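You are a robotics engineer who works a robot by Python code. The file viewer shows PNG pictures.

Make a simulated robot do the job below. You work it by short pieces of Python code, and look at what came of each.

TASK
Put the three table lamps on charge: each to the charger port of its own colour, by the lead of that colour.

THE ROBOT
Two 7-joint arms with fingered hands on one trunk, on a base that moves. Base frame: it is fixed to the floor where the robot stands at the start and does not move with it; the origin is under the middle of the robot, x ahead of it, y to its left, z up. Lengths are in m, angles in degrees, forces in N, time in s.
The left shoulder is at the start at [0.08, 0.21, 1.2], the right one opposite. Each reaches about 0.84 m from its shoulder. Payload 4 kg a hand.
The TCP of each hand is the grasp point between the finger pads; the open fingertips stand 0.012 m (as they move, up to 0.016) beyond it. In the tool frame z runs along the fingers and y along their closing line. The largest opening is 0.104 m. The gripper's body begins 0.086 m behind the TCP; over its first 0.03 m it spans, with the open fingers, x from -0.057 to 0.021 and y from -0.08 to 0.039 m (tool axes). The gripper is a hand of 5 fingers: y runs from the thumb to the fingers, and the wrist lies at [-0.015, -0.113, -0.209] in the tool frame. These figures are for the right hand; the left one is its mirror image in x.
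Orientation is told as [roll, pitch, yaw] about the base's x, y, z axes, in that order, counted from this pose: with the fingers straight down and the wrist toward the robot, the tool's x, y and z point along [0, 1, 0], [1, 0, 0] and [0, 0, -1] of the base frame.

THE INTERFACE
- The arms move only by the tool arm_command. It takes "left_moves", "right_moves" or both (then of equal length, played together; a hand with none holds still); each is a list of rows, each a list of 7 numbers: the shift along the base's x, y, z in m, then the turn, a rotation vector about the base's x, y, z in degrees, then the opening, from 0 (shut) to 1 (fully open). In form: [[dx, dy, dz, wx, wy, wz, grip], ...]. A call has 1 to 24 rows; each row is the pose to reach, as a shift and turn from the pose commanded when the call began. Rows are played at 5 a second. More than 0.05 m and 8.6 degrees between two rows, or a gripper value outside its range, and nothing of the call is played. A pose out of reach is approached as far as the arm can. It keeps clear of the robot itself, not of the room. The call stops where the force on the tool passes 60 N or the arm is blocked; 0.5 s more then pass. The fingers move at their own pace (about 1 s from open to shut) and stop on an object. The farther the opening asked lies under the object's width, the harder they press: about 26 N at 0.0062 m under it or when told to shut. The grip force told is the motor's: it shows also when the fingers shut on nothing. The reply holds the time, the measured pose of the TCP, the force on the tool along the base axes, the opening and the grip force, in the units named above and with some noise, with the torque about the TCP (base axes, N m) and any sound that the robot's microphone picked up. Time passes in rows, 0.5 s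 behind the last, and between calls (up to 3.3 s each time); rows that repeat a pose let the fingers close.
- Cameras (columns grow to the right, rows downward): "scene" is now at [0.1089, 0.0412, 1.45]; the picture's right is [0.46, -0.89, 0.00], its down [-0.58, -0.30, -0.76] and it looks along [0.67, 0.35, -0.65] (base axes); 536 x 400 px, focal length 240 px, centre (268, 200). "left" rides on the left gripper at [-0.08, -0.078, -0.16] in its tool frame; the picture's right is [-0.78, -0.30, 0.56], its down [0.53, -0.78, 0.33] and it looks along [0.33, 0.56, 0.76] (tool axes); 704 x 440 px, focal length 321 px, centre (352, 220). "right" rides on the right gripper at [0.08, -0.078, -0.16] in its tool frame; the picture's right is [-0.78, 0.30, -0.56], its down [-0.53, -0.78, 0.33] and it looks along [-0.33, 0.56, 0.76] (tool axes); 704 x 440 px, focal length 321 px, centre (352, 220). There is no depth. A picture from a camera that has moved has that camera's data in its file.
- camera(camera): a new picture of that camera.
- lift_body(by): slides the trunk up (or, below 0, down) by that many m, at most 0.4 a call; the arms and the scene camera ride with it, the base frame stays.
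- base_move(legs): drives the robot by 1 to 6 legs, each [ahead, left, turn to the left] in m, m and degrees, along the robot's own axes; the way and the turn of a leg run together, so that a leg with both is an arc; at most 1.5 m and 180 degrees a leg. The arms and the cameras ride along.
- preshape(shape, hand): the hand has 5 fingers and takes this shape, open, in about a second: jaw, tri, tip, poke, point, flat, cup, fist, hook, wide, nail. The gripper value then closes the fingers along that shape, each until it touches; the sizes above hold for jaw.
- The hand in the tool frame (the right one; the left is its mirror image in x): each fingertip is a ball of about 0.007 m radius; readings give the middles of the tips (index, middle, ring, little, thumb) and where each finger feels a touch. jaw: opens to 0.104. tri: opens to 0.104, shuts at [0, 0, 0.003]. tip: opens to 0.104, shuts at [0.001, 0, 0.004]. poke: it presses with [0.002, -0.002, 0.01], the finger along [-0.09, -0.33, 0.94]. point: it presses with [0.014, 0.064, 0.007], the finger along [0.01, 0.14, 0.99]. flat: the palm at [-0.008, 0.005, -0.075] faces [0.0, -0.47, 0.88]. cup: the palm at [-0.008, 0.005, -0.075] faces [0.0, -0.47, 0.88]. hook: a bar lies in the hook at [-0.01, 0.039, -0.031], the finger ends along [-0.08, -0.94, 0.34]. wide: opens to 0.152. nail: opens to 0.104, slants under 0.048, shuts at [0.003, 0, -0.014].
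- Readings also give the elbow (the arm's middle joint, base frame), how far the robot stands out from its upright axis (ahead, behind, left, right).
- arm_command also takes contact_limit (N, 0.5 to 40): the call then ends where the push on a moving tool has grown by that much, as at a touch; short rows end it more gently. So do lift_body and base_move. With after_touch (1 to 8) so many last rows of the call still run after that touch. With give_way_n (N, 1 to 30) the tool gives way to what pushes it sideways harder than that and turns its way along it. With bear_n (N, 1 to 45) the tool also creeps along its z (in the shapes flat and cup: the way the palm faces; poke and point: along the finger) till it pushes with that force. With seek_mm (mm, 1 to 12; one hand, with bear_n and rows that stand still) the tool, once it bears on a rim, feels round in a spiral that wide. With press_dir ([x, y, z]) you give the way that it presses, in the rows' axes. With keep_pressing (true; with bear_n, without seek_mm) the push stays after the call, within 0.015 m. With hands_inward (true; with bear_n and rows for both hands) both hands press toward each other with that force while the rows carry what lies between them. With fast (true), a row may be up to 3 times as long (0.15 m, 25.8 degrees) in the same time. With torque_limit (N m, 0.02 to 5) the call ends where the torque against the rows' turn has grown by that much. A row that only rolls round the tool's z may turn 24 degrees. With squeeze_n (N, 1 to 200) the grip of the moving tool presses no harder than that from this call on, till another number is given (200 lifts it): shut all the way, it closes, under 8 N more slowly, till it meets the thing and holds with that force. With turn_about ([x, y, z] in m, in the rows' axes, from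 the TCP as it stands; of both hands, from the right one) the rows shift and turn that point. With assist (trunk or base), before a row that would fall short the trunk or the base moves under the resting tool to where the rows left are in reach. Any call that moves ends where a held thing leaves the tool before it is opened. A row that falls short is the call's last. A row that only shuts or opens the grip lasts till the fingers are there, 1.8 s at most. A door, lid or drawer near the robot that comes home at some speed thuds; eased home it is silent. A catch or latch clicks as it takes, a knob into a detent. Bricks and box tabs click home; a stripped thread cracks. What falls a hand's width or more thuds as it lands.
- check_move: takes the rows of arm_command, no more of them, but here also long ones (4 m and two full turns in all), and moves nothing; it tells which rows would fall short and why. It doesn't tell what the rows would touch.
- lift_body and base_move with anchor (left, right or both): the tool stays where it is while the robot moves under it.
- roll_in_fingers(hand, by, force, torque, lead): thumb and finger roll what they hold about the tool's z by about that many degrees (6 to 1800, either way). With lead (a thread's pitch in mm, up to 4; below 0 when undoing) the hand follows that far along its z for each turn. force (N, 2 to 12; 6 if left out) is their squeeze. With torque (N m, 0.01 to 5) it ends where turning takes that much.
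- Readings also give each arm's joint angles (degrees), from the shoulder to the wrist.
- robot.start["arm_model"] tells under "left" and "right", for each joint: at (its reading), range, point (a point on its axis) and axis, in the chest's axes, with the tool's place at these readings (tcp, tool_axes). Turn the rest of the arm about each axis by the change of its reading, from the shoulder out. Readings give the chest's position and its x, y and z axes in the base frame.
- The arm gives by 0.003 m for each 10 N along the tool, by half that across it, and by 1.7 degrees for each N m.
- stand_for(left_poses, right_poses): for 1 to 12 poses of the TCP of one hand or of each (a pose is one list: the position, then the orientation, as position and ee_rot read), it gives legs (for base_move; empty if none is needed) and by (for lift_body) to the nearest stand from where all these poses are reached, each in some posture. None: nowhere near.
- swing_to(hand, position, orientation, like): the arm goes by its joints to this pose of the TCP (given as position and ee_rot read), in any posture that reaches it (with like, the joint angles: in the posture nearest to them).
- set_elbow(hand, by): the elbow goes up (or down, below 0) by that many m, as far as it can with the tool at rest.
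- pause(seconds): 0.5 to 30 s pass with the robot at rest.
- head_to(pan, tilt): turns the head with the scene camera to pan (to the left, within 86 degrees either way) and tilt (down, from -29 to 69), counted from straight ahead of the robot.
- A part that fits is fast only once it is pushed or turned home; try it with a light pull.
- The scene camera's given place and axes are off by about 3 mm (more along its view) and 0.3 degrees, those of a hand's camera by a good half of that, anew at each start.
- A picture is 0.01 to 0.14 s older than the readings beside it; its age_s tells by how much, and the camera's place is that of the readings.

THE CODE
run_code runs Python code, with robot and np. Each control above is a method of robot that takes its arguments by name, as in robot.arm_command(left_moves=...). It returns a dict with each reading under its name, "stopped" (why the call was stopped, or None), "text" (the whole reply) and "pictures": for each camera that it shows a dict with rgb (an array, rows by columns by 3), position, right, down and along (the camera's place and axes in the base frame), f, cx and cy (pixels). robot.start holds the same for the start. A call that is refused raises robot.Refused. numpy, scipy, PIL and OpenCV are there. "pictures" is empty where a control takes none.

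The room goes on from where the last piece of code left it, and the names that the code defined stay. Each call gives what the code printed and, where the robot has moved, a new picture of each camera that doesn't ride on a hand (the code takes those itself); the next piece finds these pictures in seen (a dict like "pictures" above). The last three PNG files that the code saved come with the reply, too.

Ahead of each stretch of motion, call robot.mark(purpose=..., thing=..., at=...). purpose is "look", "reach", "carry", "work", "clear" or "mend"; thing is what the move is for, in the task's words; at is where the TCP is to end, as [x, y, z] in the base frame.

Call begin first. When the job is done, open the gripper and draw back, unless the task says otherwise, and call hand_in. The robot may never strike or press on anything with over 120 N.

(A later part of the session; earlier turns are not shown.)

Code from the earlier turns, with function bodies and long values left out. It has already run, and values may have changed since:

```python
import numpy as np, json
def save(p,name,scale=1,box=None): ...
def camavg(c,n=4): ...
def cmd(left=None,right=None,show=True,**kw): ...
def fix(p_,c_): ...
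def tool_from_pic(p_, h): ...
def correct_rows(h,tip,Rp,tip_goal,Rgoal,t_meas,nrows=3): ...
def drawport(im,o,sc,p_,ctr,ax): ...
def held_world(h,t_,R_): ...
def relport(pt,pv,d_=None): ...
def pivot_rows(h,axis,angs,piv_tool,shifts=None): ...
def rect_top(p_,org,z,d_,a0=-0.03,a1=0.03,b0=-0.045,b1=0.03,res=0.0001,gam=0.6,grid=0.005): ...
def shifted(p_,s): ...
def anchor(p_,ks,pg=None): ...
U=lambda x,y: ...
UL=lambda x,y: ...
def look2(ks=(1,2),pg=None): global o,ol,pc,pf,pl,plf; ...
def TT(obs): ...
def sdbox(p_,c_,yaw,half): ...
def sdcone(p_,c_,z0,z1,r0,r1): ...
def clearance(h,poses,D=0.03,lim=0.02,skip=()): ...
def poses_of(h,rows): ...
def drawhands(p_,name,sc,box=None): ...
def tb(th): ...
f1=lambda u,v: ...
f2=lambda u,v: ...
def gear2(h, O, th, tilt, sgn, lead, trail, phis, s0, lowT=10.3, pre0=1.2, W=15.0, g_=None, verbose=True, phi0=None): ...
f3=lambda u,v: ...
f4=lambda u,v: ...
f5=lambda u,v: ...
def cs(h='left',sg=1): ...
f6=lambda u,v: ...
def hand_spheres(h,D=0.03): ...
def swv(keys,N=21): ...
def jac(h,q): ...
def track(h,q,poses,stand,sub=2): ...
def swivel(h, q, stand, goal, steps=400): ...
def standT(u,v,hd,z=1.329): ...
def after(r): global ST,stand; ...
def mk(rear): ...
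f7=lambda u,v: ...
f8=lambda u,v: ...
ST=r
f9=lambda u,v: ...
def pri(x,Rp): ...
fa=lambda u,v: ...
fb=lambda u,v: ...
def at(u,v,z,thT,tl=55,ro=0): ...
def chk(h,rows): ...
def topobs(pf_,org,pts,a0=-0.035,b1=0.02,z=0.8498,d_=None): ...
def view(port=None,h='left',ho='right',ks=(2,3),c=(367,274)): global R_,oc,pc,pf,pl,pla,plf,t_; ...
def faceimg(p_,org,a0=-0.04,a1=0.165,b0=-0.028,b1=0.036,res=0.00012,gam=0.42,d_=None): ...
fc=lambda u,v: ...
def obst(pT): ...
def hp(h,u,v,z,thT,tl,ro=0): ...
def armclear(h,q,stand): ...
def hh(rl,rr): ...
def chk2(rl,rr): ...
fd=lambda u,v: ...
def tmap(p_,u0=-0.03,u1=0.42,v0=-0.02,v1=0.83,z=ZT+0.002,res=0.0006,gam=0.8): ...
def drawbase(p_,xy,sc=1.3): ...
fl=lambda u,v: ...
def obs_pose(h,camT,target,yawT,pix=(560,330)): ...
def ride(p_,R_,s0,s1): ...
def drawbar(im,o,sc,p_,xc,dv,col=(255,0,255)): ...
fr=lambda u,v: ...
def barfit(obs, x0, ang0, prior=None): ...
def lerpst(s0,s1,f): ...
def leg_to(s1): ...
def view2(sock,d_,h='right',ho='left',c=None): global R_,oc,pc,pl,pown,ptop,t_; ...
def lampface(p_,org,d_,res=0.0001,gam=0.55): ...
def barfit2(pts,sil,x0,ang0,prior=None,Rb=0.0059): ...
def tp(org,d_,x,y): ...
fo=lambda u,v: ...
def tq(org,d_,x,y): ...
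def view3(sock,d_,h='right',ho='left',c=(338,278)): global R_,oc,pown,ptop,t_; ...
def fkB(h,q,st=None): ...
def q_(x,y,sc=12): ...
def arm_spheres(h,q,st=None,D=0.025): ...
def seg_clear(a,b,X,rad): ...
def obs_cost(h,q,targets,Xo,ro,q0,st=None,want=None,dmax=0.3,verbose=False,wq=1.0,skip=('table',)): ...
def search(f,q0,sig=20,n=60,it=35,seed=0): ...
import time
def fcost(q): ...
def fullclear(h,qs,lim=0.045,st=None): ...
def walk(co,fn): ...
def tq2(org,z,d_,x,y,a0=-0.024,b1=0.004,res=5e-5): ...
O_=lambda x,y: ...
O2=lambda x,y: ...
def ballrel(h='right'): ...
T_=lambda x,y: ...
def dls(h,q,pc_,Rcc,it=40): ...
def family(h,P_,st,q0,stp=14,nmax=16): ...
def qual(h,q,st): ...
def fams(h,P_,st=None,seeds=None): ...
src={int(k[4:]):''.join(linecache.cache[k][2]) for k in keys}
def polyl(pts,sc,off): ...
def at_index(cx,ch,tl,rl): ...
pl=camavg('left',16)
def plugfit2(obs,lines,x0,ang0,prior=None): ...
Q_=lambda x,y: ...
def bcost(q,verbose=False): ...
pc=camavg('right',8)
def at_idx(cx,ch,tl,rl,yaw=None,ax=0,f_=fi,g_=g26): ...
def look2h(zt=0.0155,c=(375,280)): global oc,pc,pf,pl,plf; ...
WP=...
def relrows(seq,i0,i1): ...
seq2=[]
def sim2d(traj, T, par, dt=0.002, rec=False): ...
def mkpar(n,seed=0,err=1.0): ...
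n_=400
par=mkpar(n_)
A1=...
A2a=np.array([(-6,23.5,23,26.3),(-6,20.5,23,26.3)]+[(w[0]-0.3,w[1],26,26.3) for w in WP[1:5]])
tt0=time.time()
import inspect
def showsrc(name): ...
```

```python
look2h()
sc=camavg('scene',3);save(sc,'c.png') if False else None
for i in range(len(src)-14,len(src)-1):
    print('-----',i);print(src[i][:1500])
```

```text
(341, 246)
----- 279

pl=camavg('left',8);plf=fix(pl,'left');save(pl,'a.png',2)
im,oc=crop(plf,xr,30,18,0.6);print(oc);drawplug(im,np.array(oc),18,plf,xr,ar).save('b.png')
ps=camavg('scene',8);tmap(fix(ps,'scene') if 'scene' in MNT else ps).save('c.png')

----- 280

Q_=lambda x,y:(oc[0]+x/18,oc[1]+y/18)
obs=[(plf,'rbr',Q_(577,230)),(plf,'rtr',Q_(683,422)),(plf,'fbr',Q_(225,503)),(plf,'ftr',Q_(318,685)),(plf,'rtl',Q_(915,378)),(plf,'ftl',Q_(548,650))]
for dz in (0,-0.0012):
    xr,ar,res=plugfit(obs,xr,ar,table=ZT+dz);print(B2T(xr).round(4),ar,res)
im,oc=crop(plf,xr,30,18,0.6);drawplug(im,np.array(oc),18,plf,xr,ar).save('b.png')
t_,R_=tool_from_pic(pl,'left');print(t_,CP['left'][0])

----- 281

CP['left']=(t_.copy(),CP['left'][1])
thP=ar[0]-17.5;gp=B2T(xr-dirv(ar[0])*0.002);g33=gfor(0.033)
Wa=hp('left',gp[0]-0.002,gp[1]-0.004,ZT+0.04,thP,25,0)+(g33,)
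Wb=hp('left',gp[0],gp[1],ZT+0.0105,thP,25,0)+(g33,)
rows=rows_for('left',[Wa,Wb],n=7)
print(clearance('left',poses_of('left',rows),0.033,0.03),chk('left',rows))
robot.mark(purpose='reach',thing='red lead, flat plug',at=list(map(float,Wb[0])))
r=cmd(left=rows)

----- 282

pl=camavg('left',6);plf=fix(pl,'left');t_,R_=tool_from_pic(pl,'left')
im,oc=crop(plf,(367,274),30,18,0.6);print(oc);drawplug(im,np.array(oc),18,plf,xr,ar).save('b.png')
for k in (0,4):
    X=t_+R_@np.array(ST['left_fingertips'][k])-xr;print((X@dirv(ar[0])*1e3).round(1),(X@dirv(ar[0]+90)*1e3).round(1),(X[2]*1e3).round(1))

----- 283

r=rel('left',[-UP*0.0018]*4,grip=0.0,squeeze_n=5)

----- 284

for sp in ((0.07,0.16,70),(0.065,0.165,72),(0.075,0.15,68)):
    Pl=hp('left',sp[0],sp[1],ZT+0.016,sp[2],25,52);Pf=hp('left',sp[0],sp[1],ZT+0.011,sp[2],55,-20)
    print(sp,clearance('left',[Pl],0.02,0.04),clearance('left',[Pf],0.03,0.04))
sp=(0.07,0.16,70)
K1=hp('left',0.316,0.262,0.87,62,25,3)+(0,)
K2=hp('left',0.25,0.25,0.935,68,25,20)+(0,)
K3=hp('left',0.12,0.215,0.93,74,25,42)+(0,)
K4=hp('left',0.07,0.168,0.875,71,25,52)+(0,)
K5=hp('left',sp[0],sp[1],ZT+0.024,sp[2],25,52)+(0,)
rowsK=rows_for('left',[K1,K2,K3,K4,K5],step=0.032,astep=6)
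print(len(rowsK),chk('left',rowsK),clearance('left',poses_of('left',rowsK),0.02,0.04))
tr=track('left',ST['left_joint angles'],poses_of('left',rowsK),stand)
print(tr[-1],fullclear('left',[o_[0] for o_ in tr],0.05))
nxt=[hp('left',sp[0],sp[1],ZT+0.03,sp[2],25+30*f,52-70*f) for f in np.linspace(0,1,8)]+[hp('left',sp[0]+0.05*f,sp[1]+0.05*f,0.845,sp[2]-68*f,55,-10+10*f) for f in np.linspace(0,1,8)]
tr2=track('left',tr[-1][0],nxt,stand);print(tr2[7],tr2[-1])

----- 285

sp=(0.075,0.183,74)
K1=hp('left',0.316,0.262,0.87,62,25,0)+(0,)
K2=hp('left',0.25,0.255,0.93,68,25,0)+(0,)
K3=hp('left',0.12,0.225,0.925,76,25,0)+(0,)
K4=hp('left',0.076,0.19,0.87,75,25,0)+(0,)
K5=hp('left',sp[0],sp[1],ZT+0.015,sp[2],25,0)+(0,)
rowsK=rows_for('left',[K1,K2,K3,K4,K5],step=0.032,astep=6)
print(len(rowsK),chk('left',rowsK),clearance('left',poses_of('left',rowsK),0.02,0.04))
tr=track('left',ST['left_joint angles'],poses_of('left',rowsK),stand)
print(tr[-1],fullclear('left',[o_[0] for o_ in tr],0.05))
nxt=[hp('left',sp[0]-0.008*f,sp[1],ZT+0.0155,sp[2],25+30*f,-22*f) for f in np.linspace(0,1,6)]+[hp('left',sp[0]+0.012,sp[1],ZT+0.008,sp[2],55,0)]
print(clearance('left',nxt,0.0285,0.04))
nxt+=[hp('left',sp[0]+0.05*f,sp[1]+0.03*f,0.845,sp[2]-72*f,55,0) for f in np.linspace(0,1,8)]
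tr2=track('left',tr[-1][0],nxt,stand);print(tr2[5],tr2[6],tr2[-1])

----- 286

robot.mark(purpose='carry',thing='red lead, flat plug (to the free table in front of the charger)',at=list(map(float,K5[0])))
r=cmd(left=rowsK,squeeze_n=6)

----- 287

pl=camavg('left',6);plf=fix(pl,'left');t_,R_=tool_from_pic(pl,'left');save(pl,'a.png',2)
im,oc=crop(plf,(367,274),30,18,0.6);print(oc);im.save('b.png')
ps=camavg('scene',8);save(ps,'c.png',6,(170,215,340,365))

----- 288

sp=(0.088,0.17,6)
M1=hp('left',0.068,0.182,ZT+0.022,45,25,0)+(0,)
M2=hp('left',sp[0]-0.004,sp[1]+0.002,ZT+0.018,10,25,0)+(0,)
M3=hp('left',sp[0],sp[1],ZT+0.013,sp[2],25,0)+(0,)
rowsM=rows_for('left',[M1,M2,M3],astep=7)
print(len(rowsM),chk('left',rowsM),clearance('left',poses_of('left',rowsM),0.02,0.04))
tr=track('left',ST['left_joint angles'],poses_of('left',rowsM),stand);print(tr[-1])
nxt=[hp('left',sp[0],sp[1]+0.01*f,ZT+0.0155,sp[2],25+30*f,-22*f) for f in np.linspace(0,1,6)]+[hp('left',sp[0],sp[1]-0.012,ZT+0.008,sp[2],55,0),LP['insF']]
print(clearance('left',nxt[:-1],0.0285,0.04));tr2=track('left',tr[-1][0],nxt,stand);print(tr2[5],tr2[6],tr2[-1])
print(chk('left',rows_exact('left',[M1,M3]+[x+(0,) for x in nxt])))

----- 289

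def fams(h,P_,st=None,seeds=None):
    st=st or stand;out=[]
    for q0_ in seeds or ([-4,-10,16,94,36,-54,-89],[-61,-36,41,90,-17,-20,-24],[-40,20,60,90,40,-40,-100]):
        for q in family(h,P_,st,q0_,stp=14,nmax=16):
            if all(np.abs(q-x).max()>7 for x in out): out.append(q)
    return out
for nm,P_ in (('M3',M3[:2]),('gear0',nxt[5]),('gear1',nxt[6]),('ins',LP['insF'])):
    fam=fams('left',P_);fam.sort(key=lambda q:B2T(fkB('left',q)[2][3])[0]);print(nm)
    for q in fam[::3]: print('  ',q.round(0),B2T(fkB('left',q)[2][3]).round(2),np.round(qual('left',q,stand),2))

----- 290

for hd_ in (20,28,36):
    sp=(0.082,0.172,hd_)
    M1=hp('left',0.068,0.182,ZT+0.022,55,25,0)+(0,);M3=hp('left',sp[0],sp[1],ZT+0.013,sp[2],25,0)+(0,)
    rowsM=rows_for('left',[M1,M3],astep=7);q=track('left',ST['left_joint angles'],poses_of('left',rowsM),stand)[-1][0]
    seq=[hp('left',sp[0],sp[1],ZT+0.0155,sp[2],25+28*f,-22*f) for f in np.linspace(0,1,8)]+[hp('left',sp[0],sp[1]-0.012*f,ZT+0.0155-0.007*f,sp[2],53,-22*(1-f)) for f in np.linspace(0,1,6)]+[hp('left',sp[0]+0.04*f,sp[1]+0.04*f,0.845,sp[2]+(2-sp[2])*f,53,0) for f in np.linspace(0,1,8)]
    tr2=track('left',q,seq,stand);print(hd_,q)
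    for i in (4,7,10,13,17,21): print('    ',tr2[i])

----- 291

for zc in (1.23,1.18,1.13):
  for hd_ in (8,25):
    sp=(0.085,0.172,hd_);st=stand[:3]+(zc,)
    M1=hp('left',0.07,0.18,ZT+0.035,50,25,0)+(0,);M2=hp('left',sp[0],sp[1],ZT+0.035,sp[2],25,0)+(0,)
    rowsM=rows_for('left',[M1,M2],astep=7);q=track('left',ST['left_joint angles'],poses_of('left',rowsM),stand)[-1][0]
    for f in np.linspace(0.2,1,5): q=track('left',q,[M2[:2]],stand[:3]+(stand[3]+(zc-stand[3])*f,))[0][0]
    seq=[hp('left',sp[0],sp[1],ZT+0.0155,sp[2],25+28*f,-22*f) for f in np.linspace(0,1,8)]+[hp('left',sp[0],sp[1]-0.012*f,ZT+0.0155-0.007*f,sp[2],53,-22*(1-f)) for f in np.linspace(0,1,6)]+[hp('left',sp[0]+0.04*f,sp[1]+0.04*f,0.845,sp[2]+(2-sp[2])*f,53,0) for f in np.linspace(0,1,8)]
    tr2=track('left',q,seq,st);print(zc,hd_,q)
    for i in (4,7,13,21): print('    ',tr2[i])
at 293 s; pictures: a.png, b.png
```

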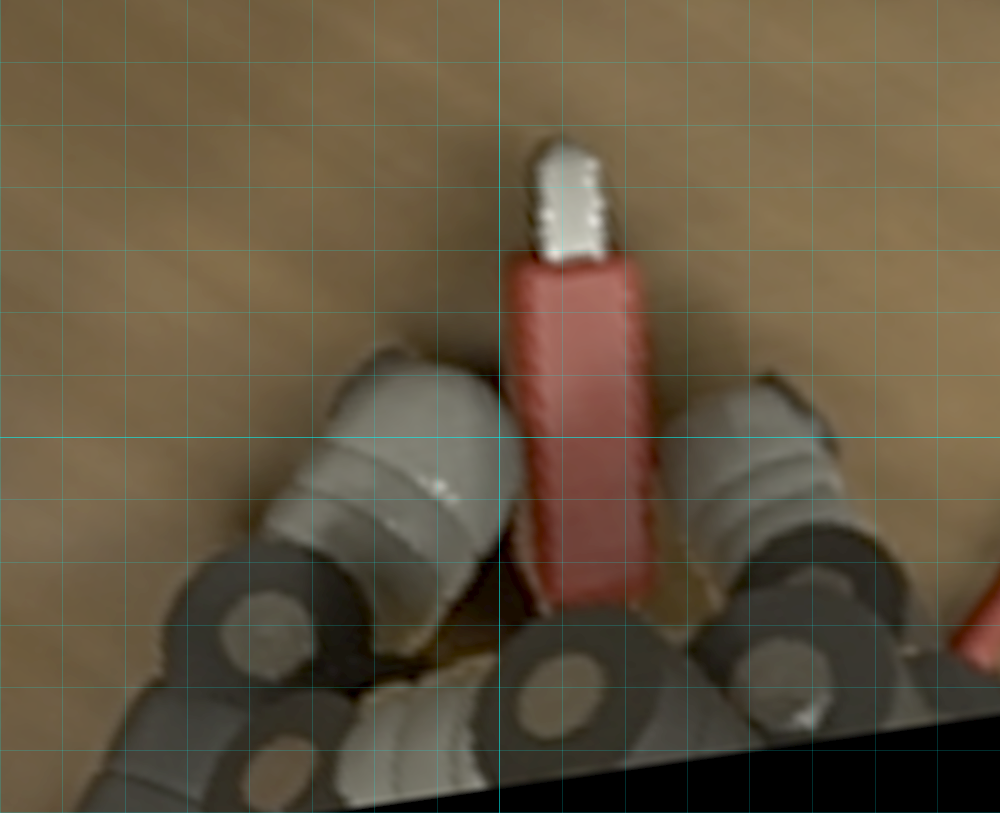

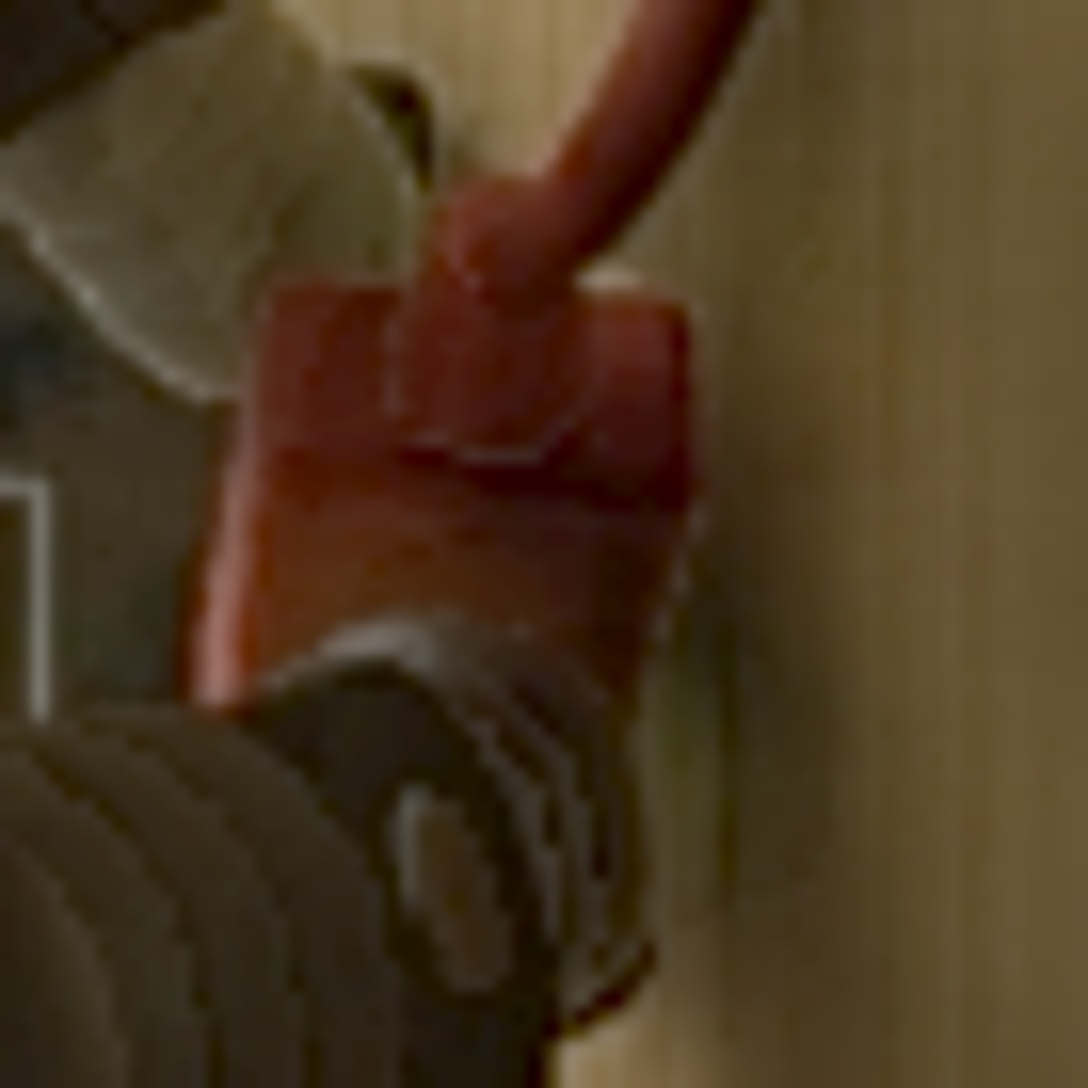

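```python
save(pc,'a.png',2);save(pl,'b.png',2);save(sc,'c.png',3)
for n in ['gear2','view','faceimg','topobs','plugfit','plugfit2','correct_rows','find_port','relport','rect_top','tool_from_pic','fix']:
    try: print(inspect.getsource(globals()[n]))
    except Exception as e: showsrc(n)
print(ST['text'])
```

```text
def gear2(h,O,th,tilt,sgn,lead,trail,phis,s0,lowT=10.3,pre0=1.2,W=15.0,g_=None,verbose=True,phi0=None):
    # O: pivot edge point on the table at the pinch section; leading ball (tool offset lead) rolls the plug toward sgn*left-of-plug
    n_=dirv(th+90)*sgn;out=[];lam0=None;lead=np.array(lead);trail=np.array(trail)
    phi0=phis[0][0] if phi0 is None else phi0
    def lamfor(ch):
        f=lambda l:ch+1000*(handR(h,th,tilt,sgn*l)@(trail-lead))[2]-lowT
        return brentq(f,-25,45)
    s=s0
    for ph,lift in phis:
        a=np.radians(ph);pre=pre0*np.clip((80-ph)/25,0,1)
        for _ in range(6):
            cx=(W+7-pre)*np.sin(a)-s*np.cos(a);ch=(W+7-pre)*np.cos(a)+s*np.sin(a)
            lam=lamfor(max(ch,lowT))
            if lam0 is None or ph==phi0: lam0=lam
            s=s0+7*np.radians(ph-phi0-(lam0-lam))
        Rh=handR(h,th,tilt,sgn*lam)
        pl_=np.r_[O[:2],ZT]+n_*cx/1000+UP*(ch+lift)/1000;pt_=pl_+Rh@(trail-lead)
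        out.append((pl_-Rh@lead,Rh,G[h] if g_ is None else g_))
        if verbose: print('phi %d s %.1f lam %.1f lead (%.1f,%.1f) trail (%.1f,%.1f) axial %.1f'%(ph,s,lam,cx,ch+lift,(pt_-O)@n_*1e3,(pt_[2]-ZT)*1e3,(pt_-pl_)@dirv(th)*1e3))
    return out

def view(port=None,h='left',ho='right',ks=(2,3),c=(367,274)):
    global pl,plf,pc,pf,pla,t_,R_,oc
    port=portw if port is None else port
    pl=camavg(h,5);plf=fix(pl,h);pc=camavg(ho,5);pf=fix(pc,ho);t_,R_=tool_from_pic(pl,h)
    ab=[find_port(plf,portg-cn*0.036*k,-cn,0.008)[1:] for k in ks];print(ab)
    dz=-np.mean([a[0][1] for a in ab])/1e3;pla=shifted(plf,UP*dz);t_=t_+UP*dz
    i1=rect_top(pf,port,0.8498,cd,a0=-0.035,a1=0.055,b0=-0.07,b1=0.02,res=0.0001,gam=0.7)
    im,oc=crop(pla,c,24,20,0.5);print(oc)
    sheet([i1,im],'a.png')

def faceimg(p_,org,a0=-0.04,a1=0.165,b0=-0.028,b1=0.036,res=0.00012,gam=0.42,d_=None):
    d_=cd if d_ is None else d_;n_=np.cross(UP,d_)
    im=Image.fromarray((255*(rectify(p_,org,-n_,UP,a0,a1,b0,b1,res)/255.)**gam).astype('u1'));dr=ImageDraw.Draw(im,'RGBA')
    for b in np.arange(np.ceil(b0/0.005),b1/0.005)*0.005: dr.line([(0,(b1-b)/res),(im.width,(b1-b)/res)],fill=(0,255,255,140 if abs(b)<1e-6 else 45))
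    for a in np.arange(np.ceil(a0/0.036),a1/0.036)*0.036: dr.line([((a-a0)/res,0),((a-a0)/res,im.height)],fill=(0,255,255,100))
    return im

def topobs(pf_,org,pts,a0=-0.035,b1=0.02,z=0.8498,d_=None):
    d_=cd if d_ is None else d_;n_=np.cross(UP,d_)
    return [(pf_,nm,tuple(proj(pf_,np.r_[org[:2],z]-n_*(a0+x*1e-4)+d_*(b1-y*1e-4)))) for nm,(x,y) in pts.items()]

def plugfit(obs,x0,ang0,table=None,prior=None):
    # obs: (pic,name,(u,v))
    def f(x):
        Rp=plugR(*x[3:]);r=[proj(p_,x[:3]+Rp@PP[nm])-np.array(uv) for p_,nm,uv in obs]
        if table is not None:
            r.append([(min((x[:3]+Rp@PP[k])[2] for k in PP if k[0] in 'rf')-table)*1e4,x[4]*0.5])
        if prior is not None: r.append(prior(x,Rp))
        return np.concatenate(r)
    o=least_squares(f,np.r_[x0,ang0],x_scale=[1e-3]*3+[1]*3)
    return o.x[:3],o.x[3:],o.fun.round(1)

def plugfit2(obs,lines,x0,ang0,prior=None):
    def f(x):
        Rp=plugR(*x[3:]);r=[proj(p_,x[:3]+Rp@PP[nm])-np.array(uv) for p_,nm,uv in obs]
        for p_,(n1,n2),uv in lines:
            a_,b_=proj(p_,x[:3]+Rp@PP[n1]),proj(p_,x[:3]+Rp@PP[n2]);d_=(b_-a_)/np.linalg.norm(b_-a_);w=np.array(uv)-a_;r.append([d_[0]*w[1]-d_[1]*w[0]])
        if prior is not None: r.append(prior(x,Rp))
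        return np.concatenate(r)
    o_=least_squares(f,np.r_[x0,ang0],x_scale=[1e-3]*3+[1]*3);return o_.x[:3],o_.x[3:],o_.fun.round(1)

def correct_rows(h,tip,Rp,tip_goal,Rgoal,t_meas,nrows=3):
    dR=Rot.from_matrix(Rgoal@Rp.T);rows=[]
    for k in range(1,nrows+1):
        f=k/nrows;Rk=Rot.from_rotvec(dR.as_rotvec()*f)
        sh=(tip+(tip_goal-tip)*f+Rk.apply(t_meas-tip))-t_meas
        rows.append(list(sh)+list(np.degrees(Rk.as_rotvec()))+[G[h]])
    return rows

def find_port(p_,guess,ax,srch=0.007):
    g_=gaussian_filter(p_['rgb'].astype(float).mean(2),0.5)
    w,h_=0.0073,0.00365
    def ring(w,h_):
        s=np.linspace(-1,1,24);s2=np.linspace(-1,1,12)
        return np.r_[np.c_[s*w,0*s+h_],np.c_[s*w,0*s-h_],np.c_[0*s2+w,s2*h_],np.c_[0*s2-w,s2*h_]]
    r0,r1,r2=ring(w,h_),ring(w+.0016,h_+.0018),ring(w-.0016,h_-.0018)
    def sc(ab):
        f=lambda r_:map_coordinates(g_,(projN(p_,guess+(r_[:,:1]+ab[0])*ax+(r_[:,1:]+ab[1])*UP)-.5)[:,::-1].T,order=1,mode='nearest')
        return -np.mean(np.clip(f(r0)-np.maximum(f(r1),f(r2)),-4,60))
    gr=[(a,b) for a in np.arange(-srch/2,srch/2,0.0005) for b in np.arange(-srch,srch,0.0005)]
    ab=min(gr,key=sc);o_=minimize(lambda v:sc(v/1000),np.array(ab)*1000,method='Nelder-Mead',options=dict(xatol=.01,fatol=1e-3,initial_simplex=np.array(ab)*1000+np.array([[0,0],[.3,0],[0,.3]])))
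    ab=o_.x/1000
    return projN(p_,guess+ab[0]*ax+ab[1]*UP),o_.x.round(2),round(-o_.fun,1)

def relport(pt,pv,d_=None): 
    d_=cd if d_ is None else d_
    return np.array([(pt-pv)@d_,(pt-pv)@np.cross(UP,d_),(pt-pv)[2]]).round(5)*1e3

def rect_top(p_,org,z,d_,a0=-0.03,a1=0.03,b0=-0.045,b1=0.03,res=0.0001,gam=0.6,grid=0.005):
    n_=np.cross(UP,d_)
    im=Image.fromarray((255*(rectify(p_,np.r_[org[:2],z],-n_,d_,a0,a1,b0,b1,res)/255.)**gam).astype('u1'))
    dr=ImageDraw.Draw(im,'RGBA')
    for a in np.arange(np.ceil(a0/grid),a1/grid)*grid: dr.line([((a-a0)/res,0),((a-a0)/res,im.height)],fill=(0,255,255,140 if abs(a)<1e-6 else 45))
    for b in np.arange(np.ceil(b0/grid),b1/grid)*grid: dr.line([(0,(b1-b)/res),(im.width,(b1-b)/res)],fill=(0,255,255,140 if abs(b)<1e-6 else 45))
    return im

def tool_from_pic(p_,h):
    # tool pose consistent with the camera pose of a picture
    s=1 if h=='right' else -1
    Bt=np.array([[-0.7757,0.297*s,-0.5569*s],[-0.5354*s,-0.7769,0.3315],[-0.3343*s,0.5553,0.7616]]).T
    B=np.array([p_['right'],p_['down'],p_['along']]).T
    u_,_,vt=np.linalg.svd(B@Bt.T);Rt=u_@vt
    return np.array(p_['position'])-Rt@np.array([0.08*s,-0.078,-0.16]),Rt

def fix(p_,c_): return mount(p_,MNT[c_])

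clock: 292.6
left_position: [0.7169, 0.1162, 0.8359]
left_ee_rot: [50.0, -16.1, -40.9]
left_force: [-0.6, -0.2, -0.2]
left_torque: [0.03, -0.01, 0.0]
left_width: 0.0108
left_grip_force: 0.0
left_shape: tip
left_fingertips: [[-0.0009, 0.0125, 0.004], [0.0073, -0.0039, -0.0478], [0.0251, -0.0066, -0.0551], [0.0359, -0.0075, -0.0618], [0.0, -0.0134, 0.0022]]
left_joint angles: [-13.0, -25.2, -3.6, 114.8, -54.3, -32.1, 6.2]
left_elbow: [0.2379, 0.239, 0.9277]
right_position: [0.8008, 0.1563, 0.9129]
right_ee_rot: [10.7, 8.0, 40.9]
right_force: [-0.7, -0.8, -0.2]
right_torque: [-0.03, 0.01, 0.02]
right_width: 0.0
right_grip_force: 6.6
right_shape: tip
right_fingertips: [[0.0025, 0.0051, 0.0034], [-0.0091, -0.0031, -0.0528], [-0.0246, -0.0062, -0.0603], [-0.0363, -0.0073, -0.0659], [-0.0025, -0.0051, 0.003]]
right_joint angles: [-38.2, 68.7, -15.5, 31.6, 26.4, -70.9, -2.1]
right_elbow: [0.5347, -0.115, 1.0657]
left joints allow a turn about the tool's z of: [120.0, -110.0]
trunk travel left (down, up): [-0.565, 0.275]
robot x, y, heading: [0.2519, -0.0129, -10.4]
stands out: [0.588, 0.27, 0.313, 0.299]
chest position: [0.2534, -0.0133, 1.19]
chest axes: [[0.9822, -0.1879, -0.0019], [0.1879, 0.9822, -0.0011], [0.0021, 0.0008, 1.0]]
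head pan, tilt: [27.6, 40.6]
at 293 s; pictures: a.png, b.png, c.png
```

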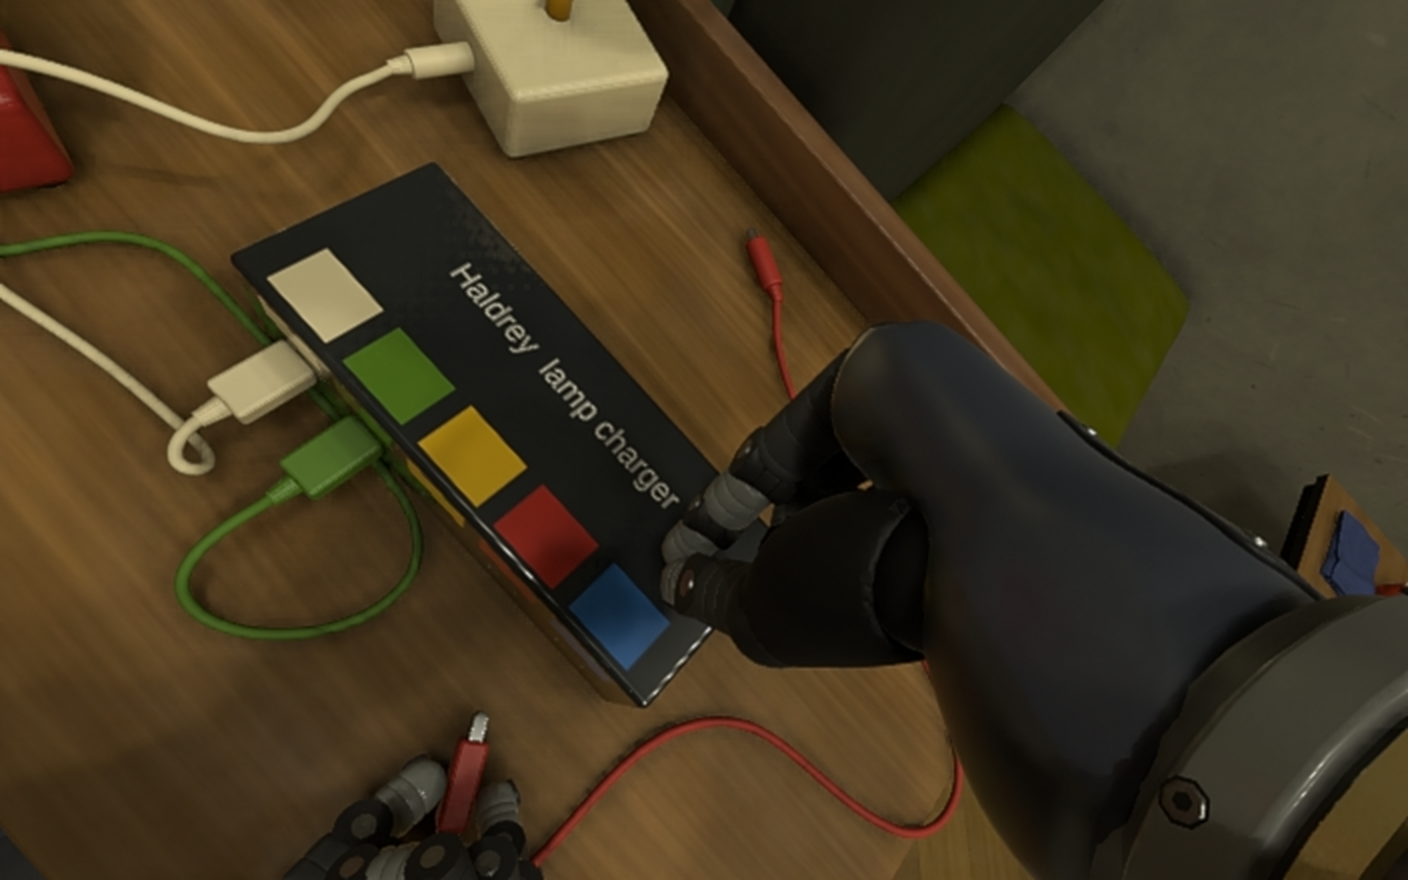

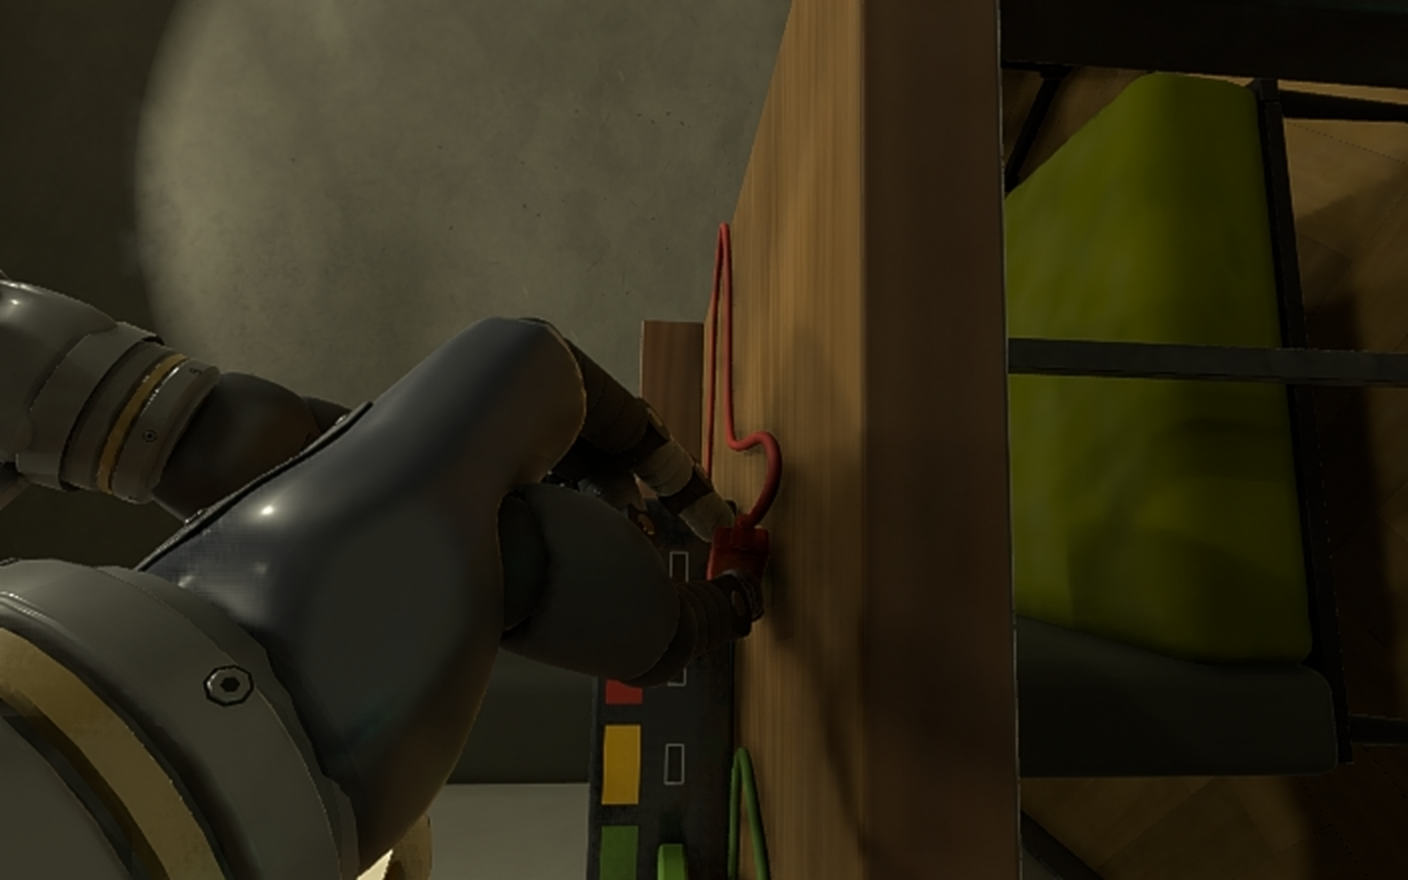

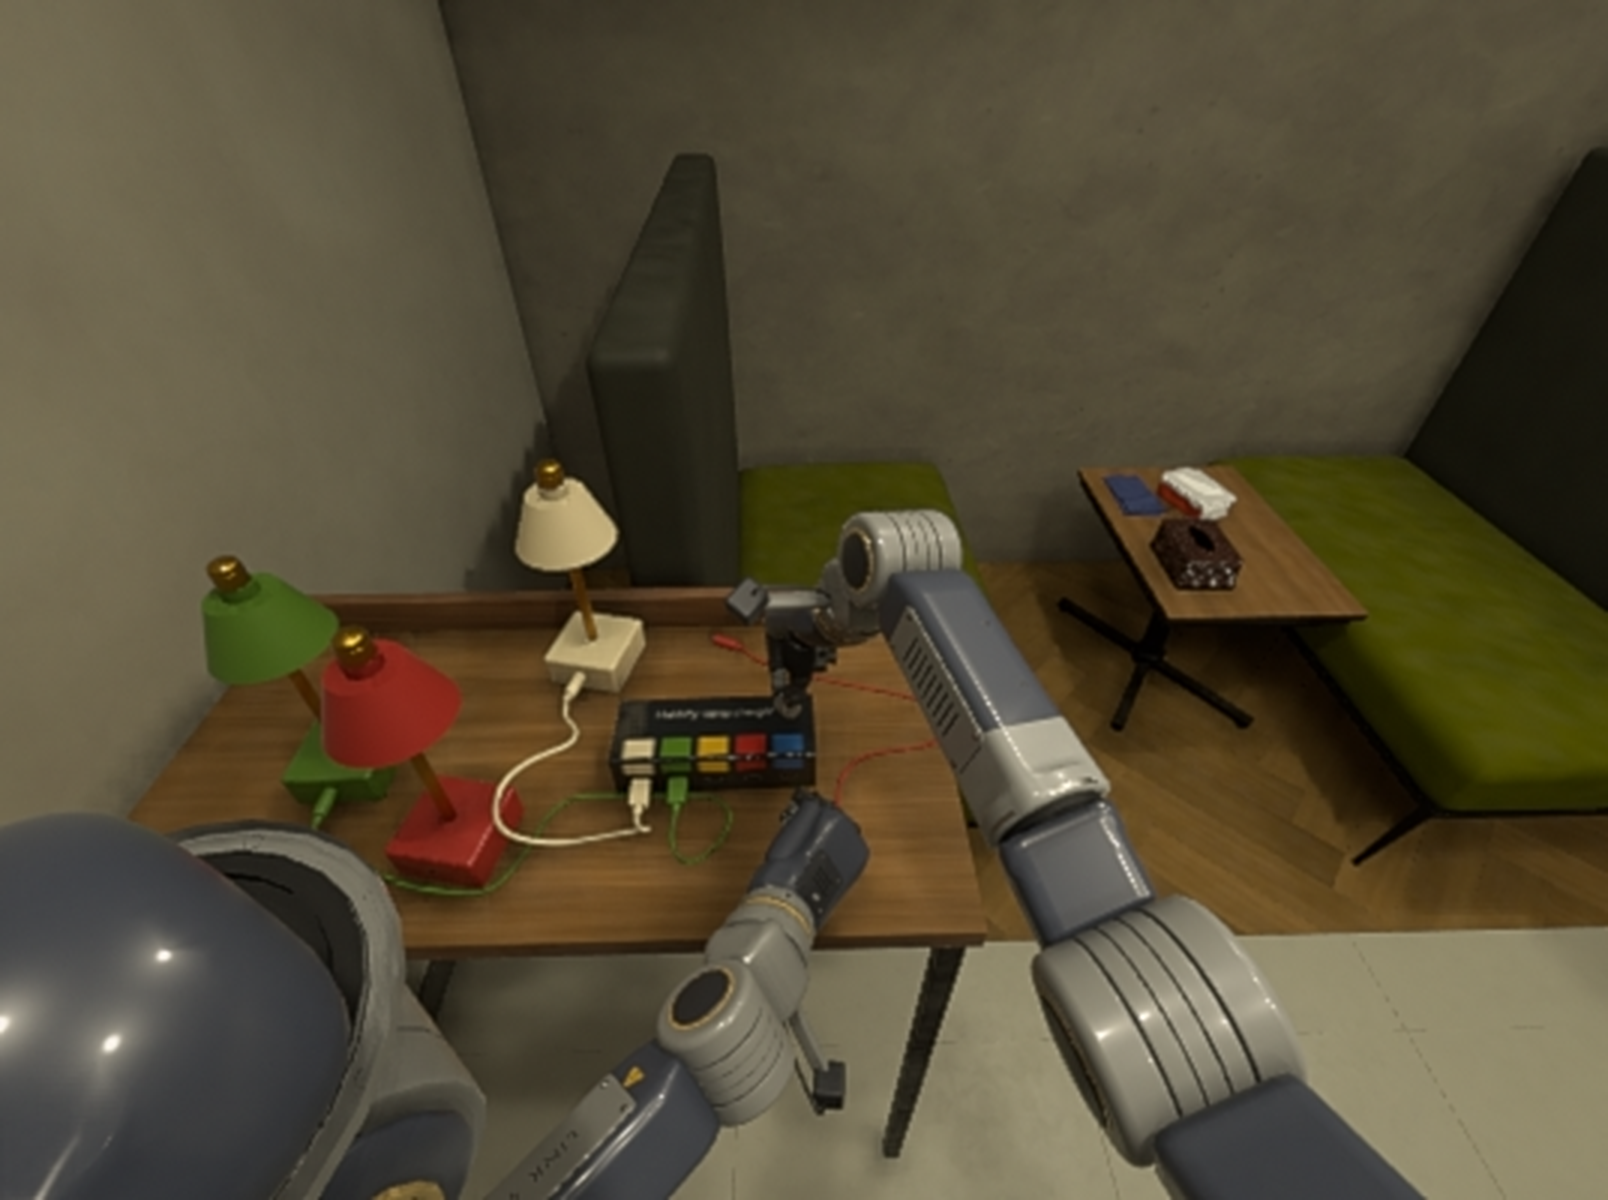

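```python
import time
def sim3(path,D0,hT,par,Tr=2.0,dt=0.0025,rec=False,rl=6.8,rt=7.5,Fq=1.5,lammax=27):
    # path (n,K,2): leading ball x,z ; trailing ball at height hT; then close about the fixed middle, then lift
    n,K,_=path.shape;A_,B_,rc=7.75,4.8,1.0
    x=np.full(n,-B_)+par['ex'];z=np.full(n,A_);ph=np.zeros(n);c=12e-3;cr=c*36
    lamK=np.minimum(np.arcsin(np.clip((path[:,:,1]-hT[:,None])/D0[:,None],-1,1)),np.radians(lammax))
    ft=np.zeros((8,n));T0,Tc,Tl=0.3,0.6,0.6;steps=int((T0+Tr+Tc+Tl)/dt);prev=None;hist=[];dD=np.zeros(n);Nq=np.zeros(n);out={}
    for it in range(steps):
        t=it*dt;s=np.clip((t-T0)/Tr,0,1)*(K-1);i=min(int(s),K-2);f=s-i;w=path[:,i]*(1-f)+path[:,i+1]*f;lam=lamK[:,i]*(1-f)+lamK[:,i+1]*f
        tt=s/(K-1);ex,ez=np.cos(lam),np.sin(lam)
        dD=dD+np.where((t>T0+Tr+par['lag'])&(Nq<Fq),par['vc']*dt,0)
        lift=max(0,t-(T0+Tr+Tc))/Tl*8+max(0,1-t/T0)*4
        ix=w[:,0]+par['dx']*tt-dD/2*ex;iz=w[:,1]+par['ez']+par['dz']*tt-dD/2*ez+lift;D=D0+par['eD']-dD
        tx,tz=ix-D*ex,iz-D*ez
        up=np.maximum(0,np.maximum(7.0-tz,6.5-iz));iz=iz+up;tz=tz+up
        nl=par['nl']
        balls=[(ix,iz,rl,par['mu'],par['k']),(tx,tz,rt,par['mu'],par['k']),(ix+nl*ez+par['no']*ex,iz-nl*ex+par['no']*ez,0.8,par['mn'],1.2),(tx+8*ez,tz-8*ex,0.8,par['mn'],1.2)]
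        if prev is None: prev=([(b[0],b[1]) for b in balls],lam,x.copy(),z.copy(),ph.copy())
        dl=lam-prev[1];dxp,dzp,dph=x-prev[2],z-prev[3],-(ph-prev[4])
        sp,cp=np.sin(ph),np.cos(ph)
        Fx=-par['kc']*(x+B_);Fz=np.full(n,-0.05);M=par['tau']*ph/1.57+par['t0'];Ns=[]
        for j,(bx,bz,rb,mu,k) in enumerate(balls):
            rx,rz=bx-x,bz-z;l=rx*sp+rz*cp;t_=rx*cp-rz*sp
            ql,qt=l-np.clip(l,-(A_-rc),A_-rc),t_-np.clip(t_,-(B_-rc),B_-rc);dd=np.hypot(ql,qt)+1e-9
            nx,nz=(ql*sp+qt*cp)/dd,(ql*cp-qt*sp)/dd;pen=np.maximum(0,rb+rc-dd);N=k*pen;Ns.append(N)
            cx,cz=bx-nx*(dd-rc),bz-nz*(dd-rc);gx,gz=-nz,nx
            vx=(bx-prev[0][j][0])-dl*(cz-bz)-(dxp-dph*(cz-z));vz=(bz-prev[0][j][1])+dl*(cx-bx)-(dzp+dph*(cx-x))
            ft[j]=np.clip(ft[j]*(1-dt*par['creep'])+1.0*(vx*gx+vz*gz),-mu*N,mu*N)
            fx,fz=-N*nx+ft[j]*gx,-N*nz+ft[j]*gz;Fx=Fx+fx;Fz=Fz+fz;M=M+(cx-x)*fz-(cz-z)*fx
        Nq=np.minimum(Ns[0]+Ns[2],Ns[1]+Ns[3])
        for j,(sl,st) in enumerate(((1,1),(1,-1),(-1,1),(-1,-1))):
            ox=sl*(A_-rc)*sp+st*(B_-rc)*cp;oz=sl*(A_-rc)*cp-st*(B_-rc)*sp-rc;N=1.5*np.maximum(0,-(z+oz))
            ft[4+j]=np.clip(ft[4+j]*(1-dt*par['creep'])-0.8*(dxp-dph*oz),-par['mt']*N,par['mt']*N)
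            Fx=Fx+ft[4+j];Fz=Fz+N;M=M+ox*N-oz*ft[4+j]
        prev=([(b[0],b[1]) for b in balls],lam,x.copy(),z.copy(),ph.copy())
        x=x+Fx/c*dt;z=z+Fz/c*dt;ph=ph-M/cr*dt*0.5
        if rec and it%int(0.2/dt)==0: hist.append(np.degrees(ph))
    mx,mz=(ix+tx)/2,(iz+tz)/2
    off=(mx-x)*np.cos(ph)-(mz-z)*np.sin(ph)
    return np.degrees(ph+lam),off,Nq,np.array(hist)
def mkpar3(n,seed=0,err=1.0):
    p=mkpar(n,seed,err);rs=np.random.RandomState(seed+999)
    p.update(lag=rs.uniform(-0.15,0.1,n),vc=rs.uniform(15,40,n),k=rs.uniform(0.6,1.2,n),nl=rs.uniform(6.8,8.0,n),no=rs.uniform(0,1.5,n));return p
def gearpath(phe,s0,pre,K=8,D=33,hT=8.8):
    out=[];lam0=None;s=s0
    for ph in np.linspace(0,phe,K):
        a=np.radians(ph)
        for _ in range(5):
            cx=(22.3-pre)*np.sin(a)-s*np.cos(a);ch=(22.3-pre)*np.cos(a)+s*np.sin(a);lam=np.degrees(np.arcsin((ch-hT)/D))
            if ph==0: lam0=lam
            s=s0+6*np.radians(ph-(lam0-lam))
        out.append((cx,ch))
    return np.array(out)
def okf(a,off,N): return (np.abs(a-90)<22)&(np.abs(off)<4.0)&(N>0.5)
t0=time.time();n=200;par=mkpar3(n)
cases=[(phe,s0,pre,D) for phe in (55,65,75) for s0 in (0.5,2.5) for pre in (2,3.5) for D in (33,)]
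P=np.concatenate([np.tile(gearpath(c[0],c[1],c[2],D=c[3]),(n,1,1)) for c in cases]);PAR={k:np.tile(v,len(cases)) for k,v in par.items()}
a,off,N,_=sim3(P,np.repeat([c[3] for c in cases],n).astype(float),np.full(len(P),8.8),PAR)
for i,c in enumerate(cases):
    s=slice(i*n,(i+1)*n);print(c,okf(a[s],off[s],N[s]).mean(),'narrow',(np.abs(a[s]-90)<30).mean(),np.percentile(a[s],[10,50,90]).round(),np.percentile(off[s],[10,50,90]).round(1))
print(time.time()-t0)
```

```text
(55, 0.5, 2, 33) 0.0 narrow 0.05 [32. 43. 51.] [-8.2 -6.8 -1.9]
(55, 0.5, 3.5, 33) 0.01 narrow 0.06 [33. 41. 51.] [-7.8 -6.5 -2.6]
(55, 2.5, 2, 33) 0.0 narrow 0.02 [34. 43. 51.] [-9.3 -7.7 -4.8]
(55, 2.5, 3.5, 33) 0.005 narrow 0.025 [34. 41. 50.] [-9.  -7.3 -5.4]
(65, 0.5, 2, 33) 0.035 narrow 0.215 [17. 43. 73.] [-7.3 -4.9 -0.4]
(65, 0.5, 3.5, 33) 0.05 narrow 0.215 [16. 42. 73.] [-7.2 -4.8 -0.4]
(65, 2.5, 2, 33) 0.0 narrow 0.05 [20. 44. 51.] [-8.3 -6.8 -0.8]
(65, 2.5, 3.5, 33) 0.005 narrow 0.07 [37. 44. 52.] [-8.3 -7.  -4.6]
(75, 0.5, 2, 33) 0.14 narrow 0.36 [12. 39. 77.] [-6.1 -1.6 -0.4]
(75, 0.5, 3.5, 33) 0.165 narrow 0.365 [12. 45. 76.] [-6.5 -2.5 -0.4]
(75, 2.5, 2, 33) 0.02 narrow 0.23 [12. 41. 77.] [-6.9 -2.5 -0.3]
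(75, 2.5, 3.5, 33) 0.01 narrow 0.245 [20. 46. 77.] [-7.4 -5.6 -0.5]
4.45497727394104
at 293 s; pictures: none, as the robot has not moved
```

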